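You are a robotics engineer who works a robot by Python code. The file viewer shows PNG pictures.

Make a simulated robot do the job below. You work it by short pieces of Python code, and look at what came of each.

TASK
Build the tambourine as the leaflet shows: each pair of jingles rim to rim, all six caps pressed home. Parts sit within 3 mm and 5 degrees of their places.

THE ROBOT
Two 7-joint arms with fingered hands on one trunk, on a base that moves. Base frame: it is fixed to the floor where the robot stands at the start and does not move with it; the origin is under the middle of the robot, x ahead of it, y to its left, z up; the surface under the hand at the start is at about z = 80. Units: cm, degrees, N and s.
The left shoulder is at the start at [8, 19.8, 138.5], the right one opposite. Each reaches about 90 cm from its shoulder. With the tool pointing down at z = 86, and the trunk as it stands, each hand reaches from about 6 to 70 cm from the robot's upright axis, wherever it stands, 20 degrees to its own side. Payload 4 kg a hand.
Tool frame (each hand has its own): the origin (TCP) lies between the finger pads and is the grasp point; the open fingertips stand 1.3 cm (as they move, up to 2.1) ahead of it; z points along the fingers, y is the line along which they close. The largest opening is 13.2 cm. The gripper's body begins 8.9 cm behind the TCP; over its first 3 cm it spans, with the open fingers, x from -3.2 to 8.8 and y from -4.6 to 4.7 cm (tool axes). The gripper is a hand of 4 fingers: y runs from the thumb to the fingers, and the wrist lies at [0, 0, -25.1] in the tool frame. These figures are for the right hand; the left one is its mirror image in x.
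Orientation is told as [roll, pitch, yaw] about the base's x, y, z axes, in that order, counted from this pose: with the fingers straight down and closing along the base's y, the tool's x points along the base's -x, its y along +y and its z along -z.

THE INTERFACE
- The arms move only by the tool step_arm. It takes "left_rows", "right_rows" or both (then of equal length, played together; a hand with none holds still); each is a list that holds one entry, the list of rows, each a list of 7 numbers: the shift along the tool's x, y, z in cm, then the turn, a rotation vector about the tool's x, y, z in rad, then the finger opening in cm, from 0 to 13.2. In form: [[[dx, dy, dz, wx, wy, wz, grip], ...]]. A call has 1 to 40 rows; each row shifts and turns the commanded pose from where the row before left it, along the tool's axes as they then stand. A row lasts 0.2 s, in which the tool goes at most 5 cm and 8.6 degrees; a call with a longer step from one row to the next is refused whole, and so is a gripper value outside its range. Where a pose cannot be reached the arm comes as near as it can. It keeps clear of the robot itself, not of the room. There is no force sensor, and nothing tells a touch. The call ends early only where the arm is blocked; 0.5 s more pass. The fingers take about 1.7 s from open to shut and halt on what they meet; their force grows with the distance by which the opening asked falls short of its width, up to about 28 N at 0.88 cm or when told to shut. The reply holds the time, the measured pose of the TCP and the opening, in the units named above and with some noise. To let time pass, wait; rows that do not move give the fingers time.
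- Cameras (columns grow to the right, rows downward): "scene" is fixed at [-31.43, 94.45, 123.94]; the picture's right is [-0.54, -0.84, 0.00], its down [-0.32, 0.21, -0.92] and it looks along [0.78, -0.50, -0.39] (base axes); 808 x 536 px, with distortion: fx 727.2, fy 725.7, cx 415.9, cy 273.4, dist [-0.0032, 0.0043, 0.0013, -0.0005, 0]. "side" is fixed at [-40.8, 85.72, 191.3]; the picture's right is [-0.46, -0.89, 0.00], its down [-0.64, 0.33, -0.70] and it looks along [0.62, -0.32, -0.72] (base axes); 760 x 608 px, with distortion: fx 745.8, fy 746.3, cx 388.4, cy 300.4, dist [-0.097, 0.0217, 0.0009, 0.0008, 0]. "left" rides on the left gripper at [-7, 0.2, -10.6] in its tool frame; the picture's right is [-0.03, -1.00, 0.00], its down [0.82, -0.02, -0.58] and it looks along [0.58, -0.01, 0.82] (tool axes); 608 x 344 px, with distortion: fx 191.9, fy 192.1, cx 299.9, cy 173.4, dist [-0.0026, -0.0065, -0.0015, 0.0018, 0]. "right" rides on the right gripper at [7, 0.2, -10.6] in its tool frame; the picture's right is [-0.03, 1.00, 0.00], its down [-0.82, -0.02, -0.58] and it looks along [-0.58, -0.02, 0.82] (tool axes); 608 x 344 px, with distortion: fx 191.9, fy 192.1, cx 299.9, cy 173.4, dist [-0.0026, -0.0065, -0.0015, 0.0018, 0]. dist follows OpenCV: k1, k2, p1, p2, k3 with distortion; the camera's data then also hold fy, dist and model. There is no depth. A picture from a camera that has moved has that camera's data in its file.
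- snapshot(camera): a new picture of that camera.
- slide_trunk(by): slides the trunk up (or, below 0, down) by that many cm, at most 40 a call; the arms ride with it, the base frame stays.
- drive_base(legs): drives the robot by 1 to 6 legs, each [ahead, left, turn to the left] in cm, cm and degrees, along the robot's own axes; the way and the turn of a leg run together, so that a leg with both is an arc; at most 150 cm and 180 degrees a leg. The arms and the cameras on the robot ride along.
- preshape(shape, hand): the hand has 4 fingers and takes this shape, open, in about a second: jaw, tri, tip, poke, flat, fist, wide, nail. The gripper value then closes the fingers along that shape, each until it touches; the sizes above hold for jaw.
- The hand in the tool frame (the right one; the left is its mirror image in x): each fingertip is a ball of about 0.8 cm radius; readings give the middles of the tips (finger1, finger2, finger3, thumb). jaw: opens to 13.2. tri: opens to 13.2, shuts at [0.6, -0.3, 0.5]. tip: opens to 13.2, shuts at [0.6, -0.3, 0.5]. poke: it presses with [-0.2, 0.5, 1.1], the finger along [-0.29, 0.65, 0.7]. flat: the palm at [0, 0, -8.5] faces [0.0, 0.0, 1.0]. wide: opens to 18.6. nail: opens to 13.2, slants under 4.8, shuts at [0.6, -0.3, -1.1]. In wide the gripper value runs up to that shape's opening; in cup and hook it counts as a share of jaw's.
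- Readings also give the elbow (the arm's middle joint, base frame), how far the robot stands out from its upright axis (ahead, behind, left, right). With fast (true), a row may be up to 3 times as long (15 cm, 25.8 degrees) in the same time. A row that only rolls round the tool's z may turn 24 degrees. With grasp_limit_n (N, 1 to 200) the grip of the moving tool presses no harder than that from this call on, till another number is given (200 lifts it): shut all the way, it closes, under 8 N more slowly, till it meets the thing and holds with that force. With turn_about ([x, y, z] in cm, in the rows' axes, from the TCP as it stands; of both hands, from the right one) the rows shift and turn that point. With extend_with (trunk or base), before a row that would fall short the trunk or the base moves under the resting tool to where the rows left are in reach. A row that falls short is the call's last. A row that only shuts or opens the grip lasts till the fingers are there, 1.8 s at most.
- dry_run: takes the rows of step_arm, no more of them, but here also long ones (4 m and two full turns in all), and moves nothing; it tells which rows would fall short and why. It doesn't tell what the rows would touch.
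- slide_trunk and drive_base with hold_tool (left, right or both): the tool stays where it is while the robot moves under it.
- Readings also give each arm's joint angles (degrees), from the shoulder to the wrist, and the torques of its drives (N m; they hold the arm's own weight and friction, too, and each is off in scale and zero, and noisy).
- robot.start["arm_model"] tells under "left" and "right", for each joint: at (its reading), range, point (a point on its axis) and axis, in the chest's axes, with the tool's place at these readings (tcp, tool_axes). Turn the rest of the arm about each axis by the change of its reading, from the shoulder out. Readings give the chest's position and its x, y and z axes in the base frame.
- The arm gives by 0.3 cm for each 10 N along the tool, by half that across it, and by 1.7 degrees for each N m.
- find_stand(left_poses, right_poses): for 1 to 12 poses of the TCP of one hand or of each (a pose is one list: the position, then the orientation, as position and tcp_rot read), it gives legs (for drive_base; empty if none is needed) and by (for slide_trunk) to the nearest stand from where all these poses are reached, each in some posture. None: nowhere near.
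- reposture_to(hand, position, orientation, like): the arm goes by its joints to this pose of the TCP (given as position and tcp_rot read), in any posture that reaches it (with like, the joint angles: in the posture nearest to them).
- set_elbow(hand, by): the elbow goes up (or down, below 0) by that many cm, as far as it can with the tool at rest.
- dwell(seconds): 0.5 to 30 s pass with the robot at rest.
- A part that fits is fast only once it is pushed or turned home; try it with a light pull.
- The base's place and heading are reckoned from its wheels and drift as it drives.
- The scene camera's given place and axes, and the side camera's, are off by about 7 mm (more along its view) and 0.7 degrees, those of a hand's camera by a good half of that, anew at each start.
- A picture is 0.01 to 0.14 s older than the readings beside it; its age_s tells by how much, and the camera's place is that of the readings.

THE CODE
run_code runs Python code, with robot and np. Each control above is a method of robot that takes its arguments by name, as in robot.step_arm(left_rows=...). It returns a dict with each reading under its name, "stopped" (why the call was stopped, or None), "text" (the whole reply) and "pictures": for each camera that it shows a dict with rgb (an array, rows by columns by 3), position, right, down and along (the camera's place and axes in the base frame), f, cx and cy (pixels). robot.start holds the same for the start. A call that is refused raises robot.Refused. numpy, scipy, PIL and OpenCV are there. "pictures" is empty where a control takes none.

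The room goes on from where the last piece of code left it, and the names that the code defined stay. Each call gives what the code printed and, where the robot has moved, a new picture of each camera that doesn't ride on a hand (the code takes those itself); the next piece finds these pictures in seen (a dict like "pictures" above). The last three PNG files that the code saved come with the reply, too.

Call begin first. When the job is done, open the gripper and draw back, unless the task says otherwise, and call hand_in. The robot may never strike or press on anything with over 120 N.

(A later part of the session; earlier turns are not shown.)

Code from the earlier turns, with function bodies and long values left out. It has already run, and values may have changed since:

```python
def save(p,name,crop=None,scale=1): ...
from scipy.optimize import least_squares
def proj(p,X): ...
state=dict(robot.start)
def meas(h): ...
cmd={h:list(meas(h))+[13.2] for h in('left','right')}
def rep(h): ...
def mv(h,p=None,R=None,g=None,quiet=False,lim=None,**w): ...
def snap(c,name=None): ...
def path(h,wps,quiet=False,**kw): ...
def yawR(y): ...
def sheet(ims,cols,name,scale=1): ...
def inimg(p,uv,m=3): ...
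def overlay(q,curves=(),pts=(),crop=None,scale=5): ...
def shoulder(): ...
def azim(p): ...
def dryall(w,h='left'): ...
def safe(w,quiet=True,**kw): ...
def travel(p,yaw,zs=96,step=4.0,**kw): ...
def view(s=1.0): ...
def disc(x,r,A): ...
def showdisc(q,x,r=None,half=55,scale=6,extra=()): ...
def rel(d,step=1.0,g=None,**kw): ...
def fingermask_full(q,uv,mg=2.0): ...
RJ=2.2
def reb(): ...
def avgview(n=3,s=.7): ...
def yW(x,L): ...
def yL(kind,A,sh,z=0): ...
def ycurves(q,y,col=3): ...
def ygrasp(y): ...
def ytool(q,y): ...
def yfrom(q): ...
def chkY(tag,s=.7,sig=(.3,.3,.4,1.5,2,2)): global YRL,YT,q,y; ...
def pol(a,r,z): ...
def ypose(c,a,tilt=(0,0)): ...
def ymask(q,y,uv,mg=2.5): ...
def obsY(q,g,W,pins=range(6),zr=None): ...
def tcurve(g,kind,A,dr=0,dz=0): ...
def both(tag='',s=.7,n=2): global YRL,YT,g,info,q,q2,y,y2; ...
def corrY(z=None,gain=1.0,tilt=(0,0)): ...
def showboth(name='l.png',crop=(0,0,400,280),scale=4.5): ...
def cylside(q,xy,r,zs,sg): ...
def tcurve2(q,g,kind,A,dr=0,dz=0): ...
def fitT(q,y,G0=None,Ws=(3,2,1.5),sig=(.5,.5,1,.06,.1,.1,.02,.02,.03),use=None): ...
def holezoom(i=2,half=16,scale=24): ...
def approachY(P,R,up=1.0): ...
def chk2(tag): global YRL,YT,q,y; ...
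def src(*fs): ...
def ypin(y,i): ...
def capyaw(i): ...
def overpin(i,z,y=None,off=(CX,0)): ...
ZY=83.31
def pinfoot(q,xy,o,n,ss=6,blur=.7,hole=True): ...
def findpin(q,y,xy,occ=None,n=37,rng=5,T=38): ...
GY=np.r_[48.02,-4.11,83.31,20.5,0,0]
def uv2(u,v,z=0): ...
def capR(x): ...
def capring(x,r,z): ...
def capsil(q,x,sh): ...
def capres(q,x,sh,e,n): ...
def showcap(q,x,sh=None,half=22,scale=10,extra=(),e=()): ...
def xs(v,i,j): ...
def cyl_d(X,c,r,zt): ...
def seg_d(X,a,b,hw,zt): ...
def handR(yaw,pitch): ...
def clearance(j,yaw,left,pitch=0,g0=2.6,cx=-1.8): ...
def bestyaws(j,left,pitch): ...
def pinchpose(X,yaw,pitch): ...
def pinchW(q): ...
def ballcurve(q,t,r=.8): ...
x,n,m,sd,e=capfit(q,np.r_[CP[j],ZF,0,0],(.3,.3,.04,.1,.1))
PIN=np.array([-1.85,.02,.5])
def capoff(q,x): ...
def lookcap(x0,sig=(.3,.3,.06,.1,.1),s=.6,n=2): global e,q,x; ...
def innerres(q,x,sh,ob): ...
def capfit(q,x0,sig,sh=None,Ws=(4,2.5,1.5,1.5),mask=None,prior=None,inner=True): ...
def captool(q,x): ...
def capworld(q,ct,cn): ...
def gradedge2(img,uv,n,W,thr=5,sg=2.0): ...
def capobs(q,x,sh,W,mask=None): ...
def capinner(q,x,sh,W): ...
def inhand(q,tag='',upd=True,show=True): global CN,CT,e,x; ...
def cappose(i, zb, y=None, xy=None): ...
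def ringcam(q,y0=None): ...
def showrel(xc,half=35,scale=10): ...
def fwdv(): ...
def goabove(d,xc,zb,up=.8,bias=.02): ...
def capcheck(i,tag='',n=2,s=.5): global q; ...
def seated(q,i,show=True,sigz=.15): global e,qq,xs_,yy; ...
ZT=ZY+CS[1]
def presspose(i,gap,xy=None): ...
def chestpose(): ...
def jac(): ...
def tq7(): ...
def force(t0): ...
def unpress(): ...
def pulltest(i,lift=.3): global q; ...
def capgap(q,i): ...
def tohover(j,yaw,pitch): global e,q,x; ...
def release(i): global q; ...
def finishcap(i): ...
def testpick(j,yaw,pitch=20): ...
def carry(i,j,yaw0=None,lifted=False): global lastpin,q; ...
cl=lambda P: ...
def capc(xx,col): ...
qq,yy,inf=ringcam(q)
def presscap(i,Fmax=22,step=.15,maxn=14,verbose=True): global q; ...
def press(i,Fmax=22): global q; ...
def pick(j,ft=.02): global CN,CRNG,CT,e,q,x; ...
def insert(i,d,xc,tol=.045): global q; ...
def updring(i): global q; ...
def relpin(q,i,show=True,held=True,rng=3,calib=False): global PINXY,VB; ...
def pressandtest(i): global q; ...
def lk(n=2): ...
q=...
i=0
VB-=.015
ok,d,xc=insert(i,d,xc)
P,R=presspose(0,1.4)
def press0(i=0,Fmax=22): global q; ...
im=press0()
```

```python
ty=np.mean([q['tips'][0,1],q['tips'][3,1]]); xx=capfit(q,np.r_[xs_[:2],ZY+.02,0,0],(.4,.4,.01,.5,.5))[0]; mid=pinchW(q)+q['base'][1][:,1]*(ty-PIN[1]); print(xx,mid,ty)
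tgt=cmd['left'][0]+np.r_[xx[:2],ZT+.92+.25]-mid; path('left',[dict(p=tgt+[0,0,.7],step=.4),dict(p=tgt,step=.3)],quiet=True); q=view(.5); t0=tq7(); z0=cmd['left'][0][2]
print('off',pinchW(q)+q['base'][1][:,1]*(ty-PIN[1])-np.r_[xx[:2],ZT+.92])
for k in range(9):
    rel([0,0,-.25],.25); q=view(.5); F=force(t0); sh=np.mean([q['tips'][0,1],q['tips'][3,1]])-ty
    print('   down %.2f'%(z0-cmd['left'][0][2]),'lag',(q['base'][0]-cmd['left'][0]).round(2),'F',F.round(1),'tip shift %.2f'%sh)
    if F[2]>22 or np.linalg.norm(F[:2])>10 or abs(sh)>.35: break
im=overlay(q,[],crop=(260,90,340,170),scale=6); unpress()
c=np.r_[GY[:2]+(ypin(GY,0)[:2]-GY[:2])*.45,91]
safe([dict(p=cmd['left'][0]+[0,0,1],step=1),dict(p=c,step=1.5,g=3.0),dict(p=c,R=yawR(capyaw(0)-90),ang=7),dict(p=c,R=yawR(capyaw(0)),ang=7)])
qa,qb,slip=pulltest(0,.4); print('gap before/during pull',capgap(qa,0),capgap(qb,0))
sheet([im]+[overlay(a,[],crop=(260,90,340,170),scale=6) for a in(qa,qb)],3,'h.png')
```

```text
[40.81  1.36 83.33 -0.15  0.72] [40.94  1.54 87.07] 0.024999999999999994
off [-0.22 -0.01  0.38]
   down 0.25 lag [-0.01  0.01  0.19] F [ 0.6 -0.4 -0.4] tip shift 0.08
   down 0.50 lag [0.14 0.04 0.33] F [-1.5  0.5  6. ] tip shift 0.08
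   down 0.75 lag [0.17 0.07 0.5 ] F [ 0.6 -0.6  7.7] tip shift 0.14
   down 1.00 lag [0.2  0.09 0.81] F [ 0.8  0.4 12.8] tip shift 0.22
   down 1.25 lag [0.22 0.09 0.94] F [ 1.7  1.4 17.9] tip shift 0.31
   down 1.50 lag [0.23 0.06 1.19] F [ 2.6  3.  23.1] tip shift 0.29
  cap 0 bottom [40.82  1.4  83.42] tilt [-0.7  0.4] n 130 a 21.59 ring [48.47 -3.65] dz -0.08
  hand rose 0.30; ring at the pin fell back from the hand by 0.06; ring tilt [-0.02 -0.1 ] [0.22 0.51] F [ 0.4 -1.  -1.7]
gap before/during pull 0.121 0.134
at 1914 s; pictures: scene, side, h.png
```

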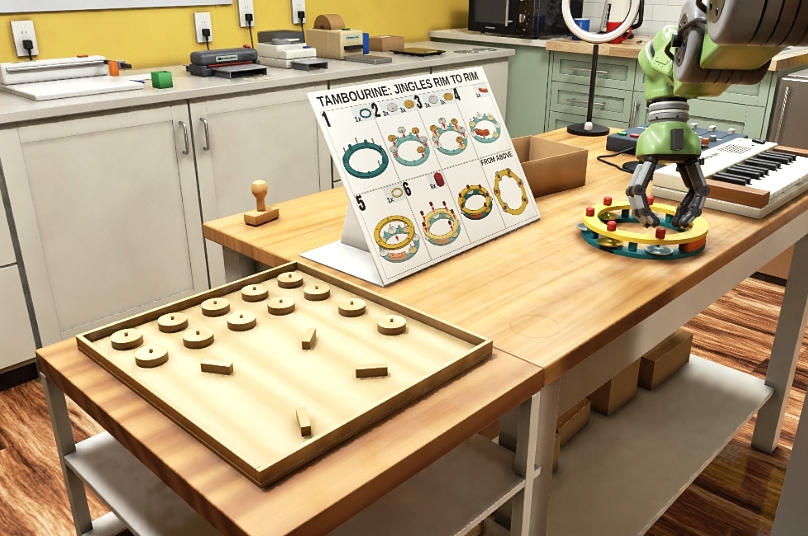

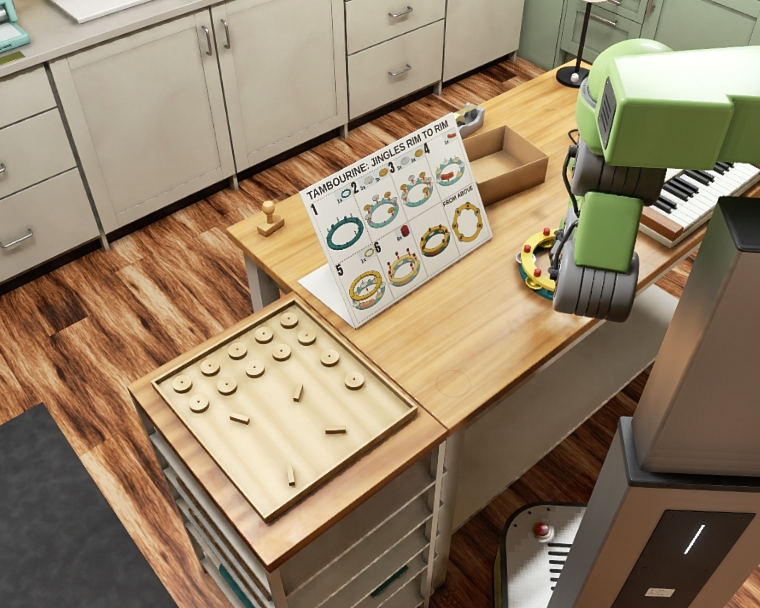

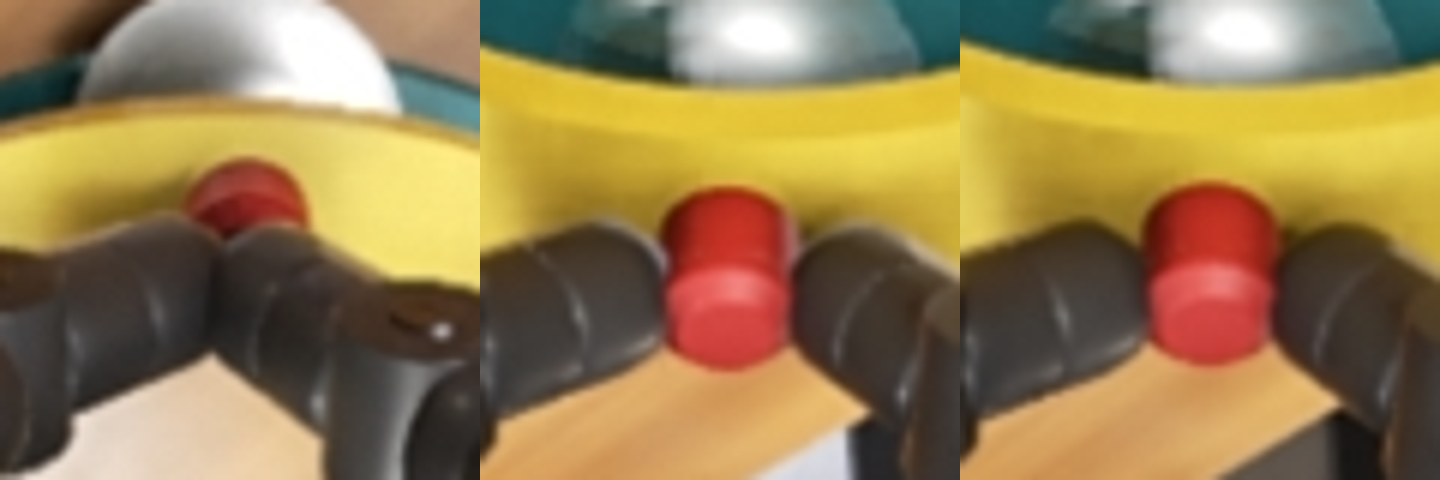

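```python
updring(0); c=np.r_[GY[:2],92]
safe([dict(p=cmd['left'][0]+[0,0,2.5],step=1),dict(p=c,R=yawR(capyaw(0)),g=12,step=1.5,ang=5)])
VW=[]
for yw in(-33,-108,-183,-258,-320):
    R=handR(yw,15); P=np.r_[GY[:2],89.5]+np.r_[-(R[:2,0]/np.linalg.norm(R[:2,0]))*0,0]
    safe([dict(p=P,R=R,step=2,ang=7)]); VW.append(avgview(3,.6))
sheet([overlay(a,[],crop=(130,0,470,230),scale=2.8) for a in VW],2,'h.png')
```

```text
cap 0 bottom [40.76  1.49 83.4 ] tilt [ 0.1 -0.2] n 128 a 21.33 ring [48.4 -3.6] dz -0.05
[48.4  -3.6  83.31 21.33  0.    0.  ]
at 1931 s; pictures: scene, side, h.png
```

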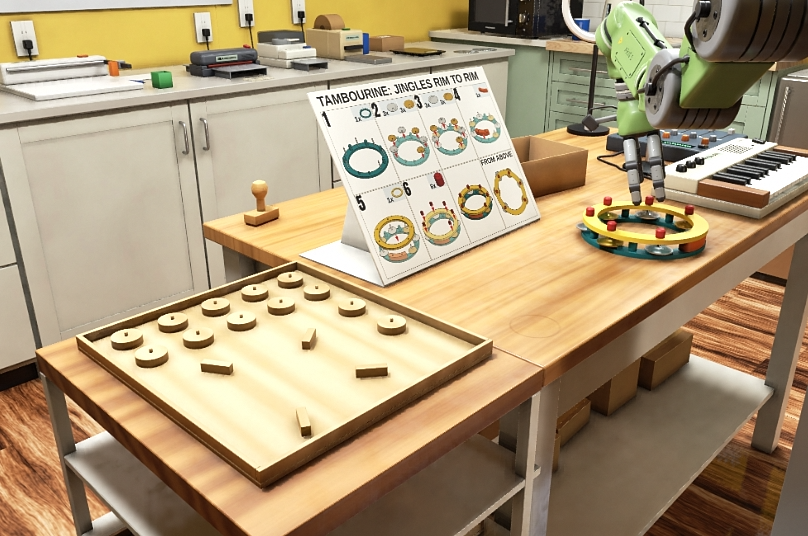

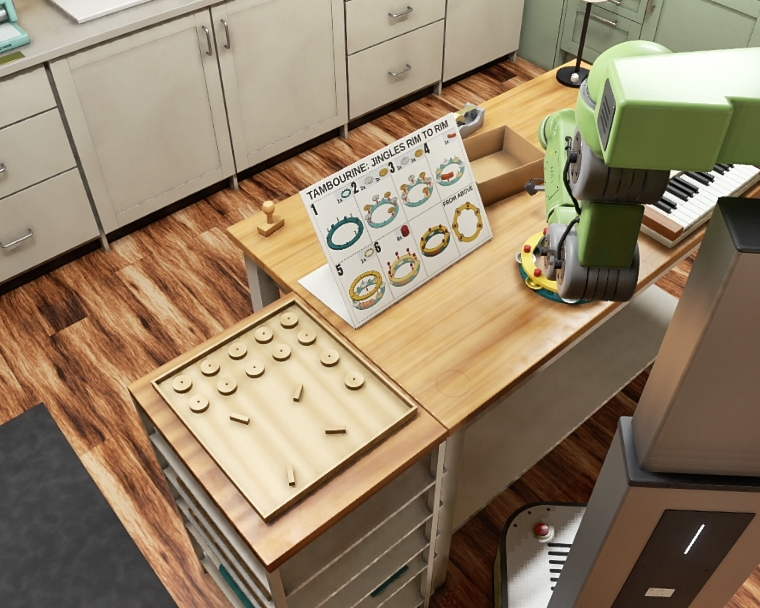

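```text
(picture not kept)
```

```python
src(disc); print(RJ)
RC=[]
for a in VW:
    qq_,y_,inf=ringcam(a); an=[]
    for k in range(6):
        X=np.r_[ypin(y_,k)[:2],ZY,0,0]
        if inimg(qq_,proj(qq_,X[:3]),22).all() and fingermask_full(qq_,proj(qq_,X[:3]+[0,0,.7]),8).all():
            xx,n,m,sd,_=capfit(qq_,X,(.3,.3,.1,4,4),prior=lambda v:[(np.linalg.norm(v[:2]-y_[:2])-9.15)/.03]); an.append(np.degrees(np.arctan2(*(xx[:2]-y_[:2])[::-1]))-(125-50*k)); print('   cap',k,'gap %.2f'%(xx[2]-ZY),'tilt',xx[3:].round(1),end=';')
    y_[3]=np.median(an); RC.append((qq_,y_)); print('\n',y_[:4],round(inf[0],2))
out=[]
for k in range(6):
    v0=np.r_[0,0,81.3,0,0]; v=v0.copy(); A=np.arange(0,360,3.); X=lambda v,y_:np.r_[ypin(y_,k)[:2]+v[:2],v[2:]]
    for W in(3,2,1.5):
        ob=[]
        for qq_,y_ in RC:
            img=qq_['rgb'].astype(float); uv=proj(qq_,disc(X(v,y_),RJ,A)); T_=proj(qq_,disc(X(v,y_),RJ,A+.5))-uv; T_/=np.linalg.norm(T_,axis=1,keepdims=True); n=np.c_[T_[:,1],-T_[:,0]]
            vis=inimg(qq_,uv,6); uv=np.where(vis[:,None],uv,100.); off,ok,b=gradedge2(img,uv,n,W,8); ok&=vis&ymask(qq_,y_[:6],uv,2.5)&fingermask_full(qq_,uv)
            if ok.sum()>5: ob.append((qq_,y_,A[ok],(uv+off[:,None]*n)[ok],n[ok]))
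        def f(v): a=np.concatenate([((proj(q_,disc(X(v,y_),RJ,A_))-e_)*n).sum(1) for q_,y_,A_,e_,n in ob])/.35; return np.r_[np.sign(a)*np.sqrt(np.log1p(a*a)),(v-v0)/[.04,.04,.15,6,6]]
        s=least_squares(f,v); v=s.x
    print('pair',k,'offset',v[:2].round(2),'rim z %.2f'%v[2],'tilt',v[3:].round(1),'sd',np.sqrt(np.diag(np.linalg.inv(s.jac.T@s.jac)))[2:].round(2),len(ob))
    q_,y_=max(ob,key=lambda o:len(o[2]))[:2]; out.append(showdisc(q_,X(v,y_),half=45,scale=6))
sheet(out,3,'h.png')
```

```text
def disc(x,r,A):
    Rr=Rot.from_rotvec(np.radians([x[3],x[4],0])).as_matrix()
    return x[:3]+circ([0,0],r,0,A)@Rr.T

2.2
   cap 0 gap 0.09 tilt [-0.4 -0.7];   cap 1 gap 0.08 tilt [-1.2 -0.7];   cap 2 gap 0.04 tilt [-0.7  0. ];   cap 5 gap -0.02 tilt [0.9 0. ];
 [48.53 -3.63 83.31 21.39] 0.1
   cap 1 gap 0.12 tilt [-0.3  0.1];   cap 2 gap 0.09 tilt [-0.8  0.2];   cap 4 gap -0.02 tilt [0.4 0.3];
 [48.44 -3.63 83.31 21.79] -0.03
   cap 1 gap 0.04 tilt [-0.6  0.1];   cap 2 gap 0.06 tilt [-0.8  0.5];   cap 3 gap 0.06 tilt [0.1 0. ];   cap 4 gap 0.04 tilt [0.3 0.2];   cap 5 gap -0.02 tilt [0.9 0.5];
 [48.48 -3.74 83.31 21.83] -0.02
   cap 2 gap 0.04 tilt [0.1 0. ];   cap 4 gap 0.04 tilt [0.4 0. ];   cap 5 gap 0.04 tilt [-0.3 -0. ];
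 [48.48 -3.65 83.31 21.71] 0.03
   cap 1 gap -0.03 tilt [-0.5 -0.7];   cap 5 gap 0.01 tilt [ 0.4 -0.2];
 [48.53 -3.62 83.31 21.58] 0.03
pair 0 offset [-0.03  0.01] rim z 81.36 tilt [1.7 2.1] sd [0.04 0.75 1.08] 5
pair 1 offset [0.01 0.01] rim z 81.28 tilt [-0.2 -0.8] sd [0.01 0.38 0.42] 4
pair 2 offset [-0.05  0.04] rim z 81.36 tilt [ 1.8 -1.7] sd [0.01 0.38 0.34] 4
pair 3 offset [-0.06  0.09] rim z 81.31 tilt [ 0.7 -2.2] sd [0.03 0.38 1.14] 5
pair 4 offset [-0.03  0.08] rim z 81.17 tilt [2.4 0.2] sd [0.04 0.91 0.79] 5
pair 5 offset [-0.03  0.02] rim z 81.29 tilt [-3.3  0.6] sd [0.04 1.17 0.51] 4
at 1931 s; pictures: h.png
```

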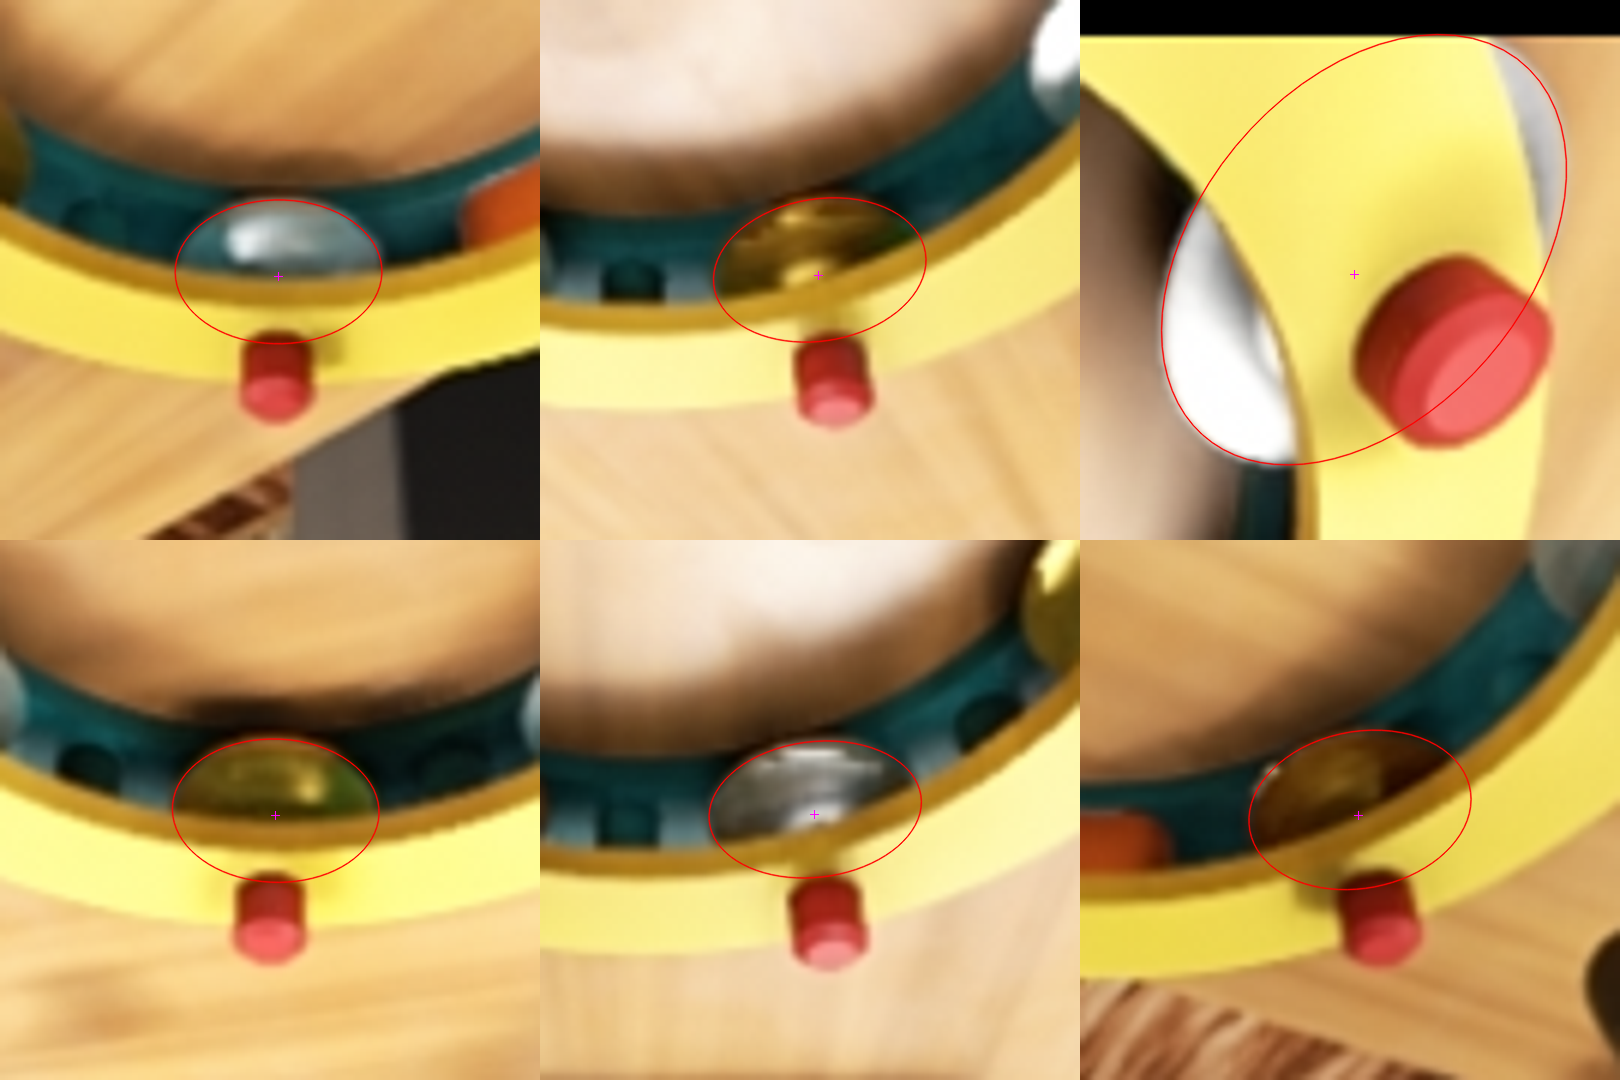

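```python
safe([dict(p=np.r_[GY[:2],96],R=yawR(-320),step=2,ang=5,g=13.2)])
S=shoulder(); travel(pol(58,38,100),-100)
robot.dwell(seconds=2.0)
s1=[snap('scene')['rgb'] for _ in range(4)]; s2=snap('side'); sa=np.mean(s1,0).astype(np.uint8)
save(sa,'s.png',crop=(565,180,725,275),scale=10)
st=robot.start['pictures']; sheet([st['scene']['rgb'],sa,st['side']['rgb'],s2['rgb']],2,'cmp.png'); rep('left'); print(meas('right')[0],state['right_grip_width'])
```

```text
left t 1938.9 p [ 38.04  54.74 100.22] rpy [0.0, -0.1, -100.3] err [0.31 0.23 0.22] rot [-0.1   0.02 -0.3 ] grip 13.21 q [88.5, -28.4, 91.2, 49.7, 60.2, -147.8, -7.8]
[ 13.42 -46.76 104.34] 13.18
at 1941 s; pictures: scene, side, s.png, cmp.png
```

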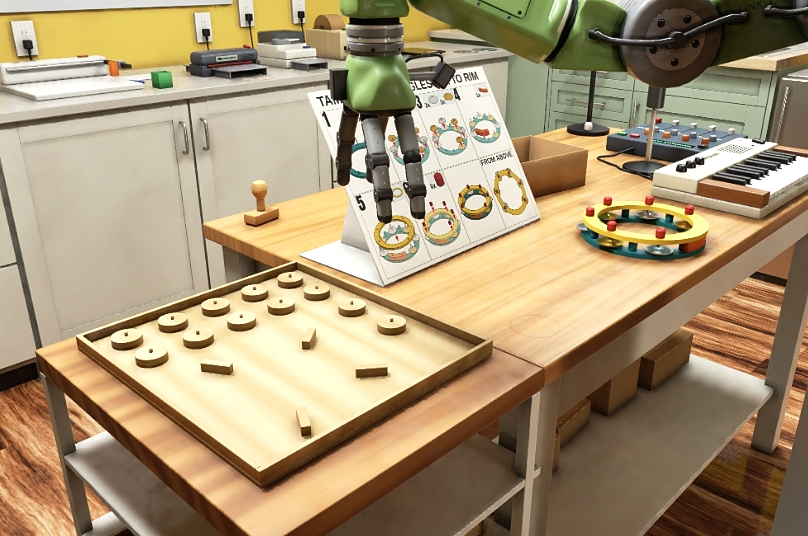

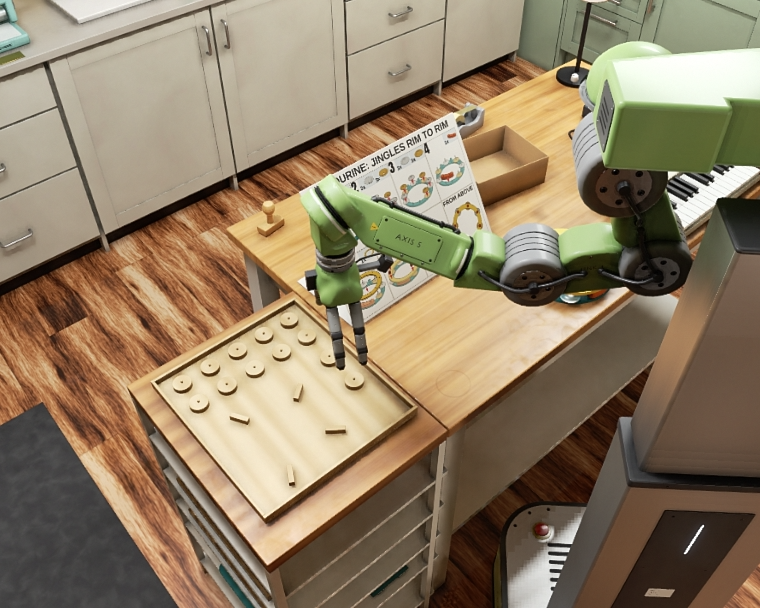

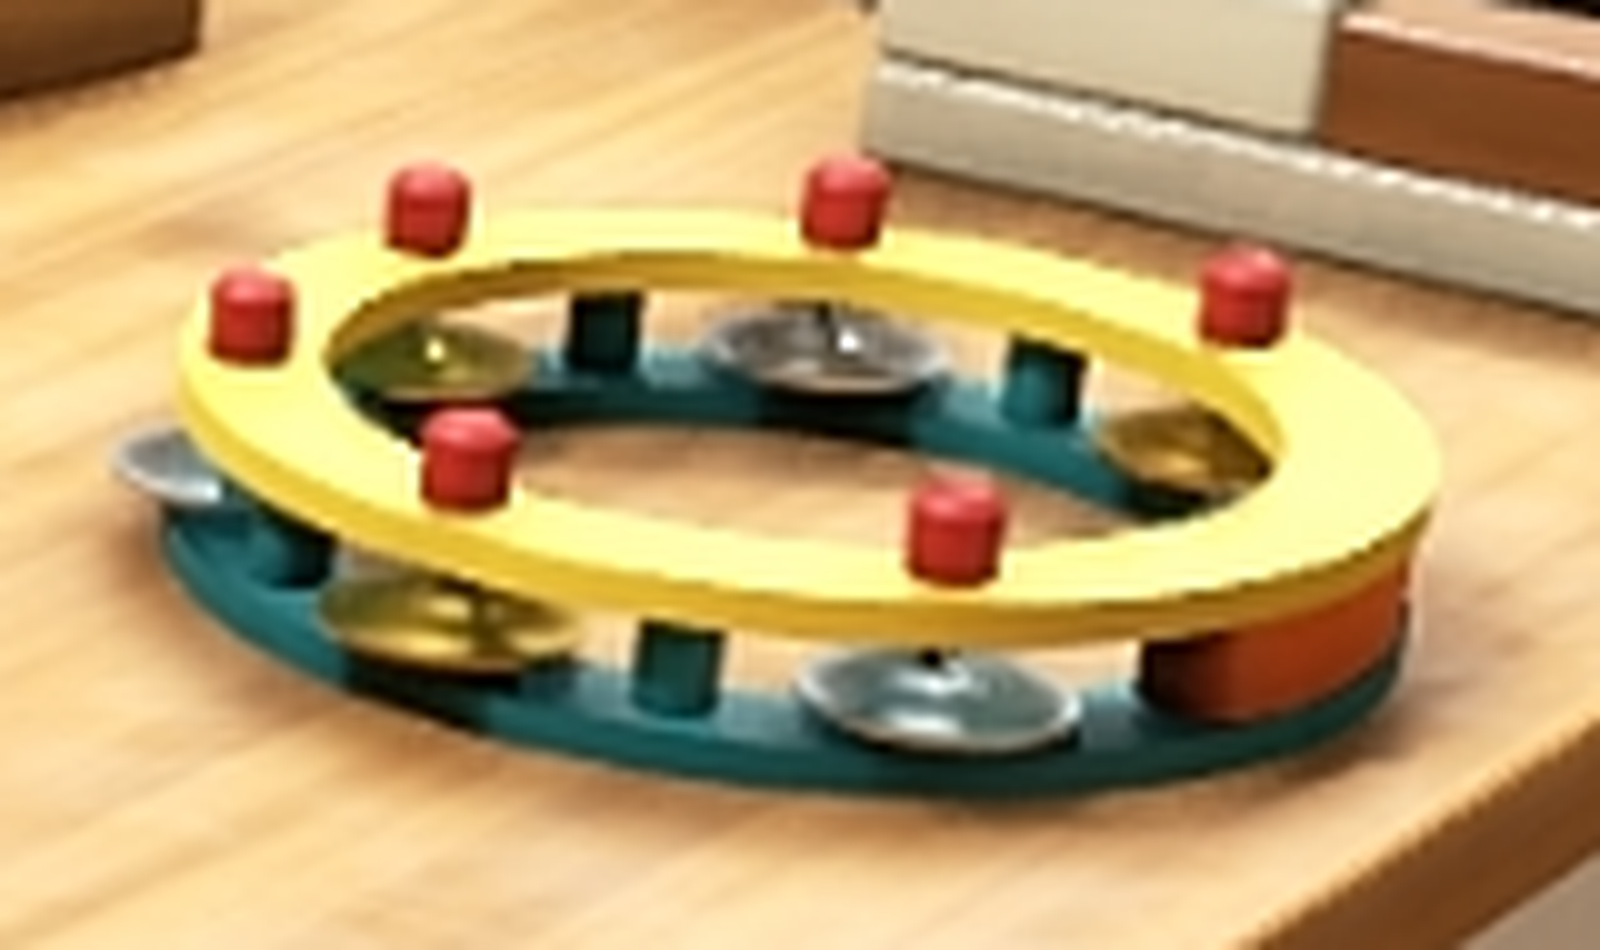

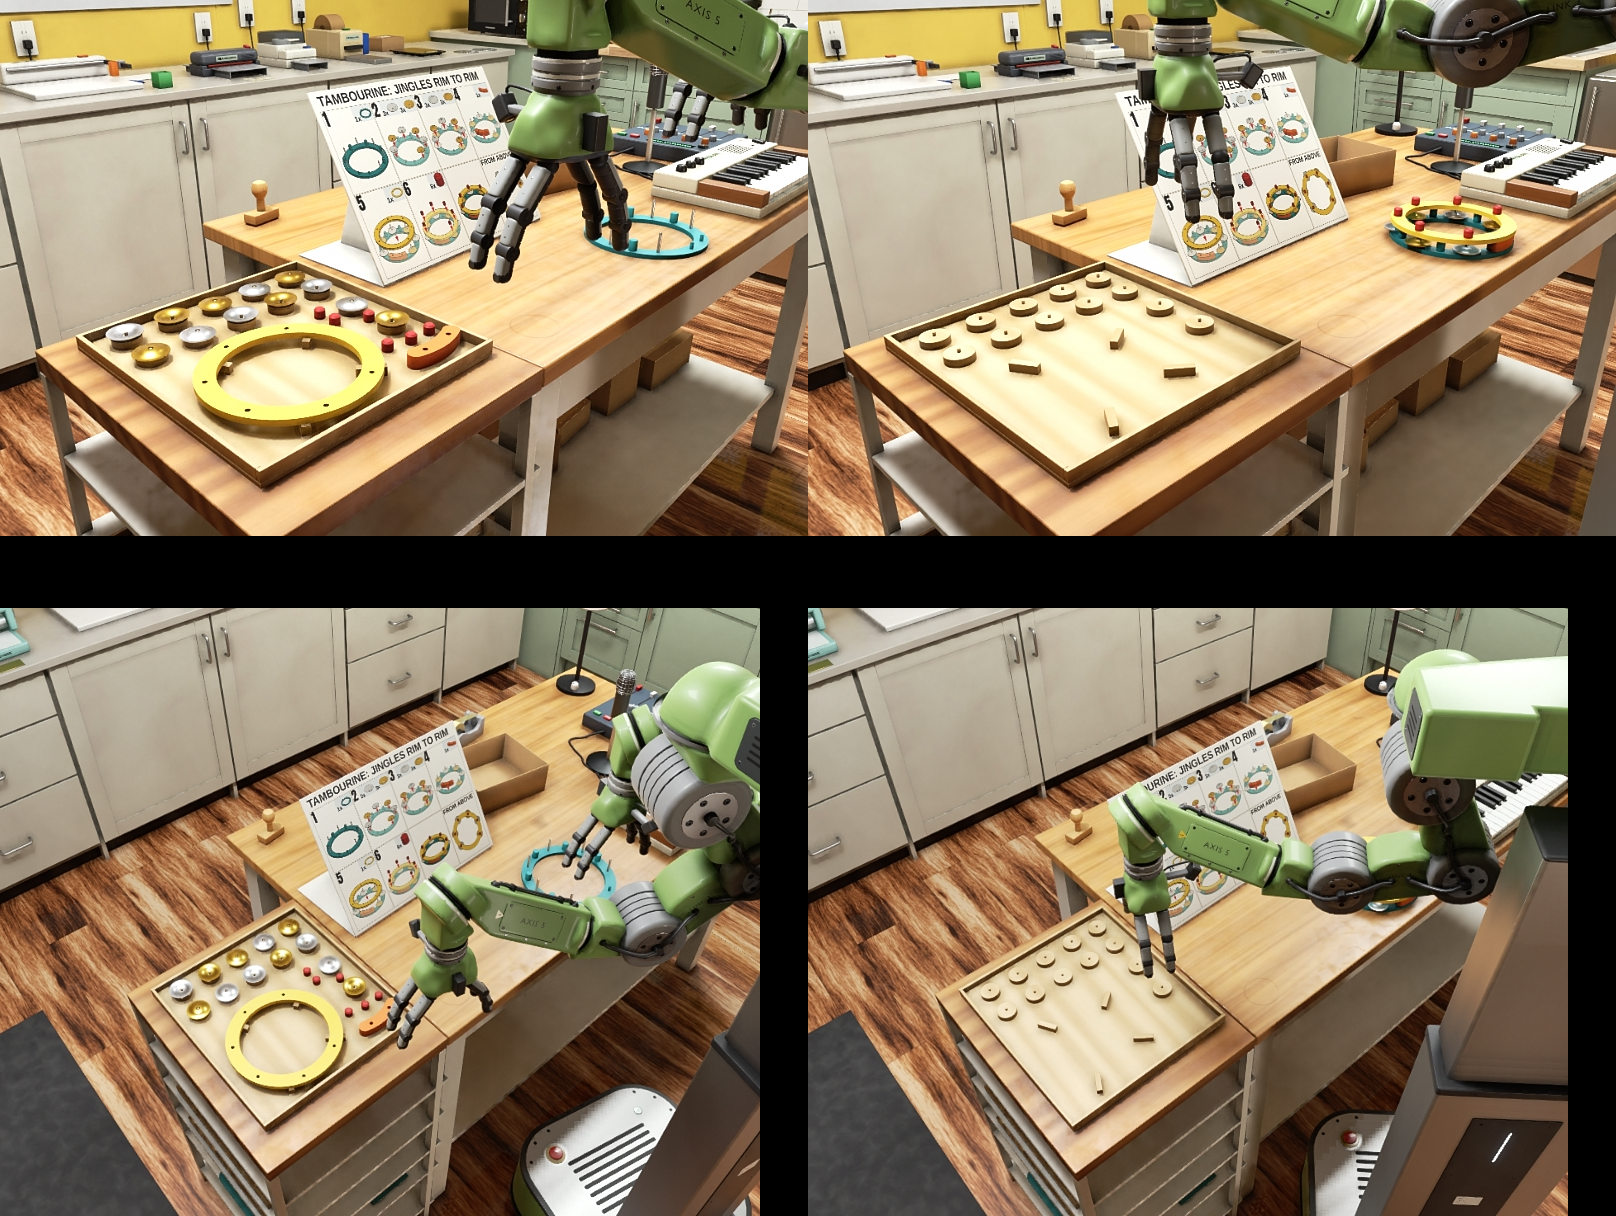

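Request:
hand_in()

```text
Handed in.
```

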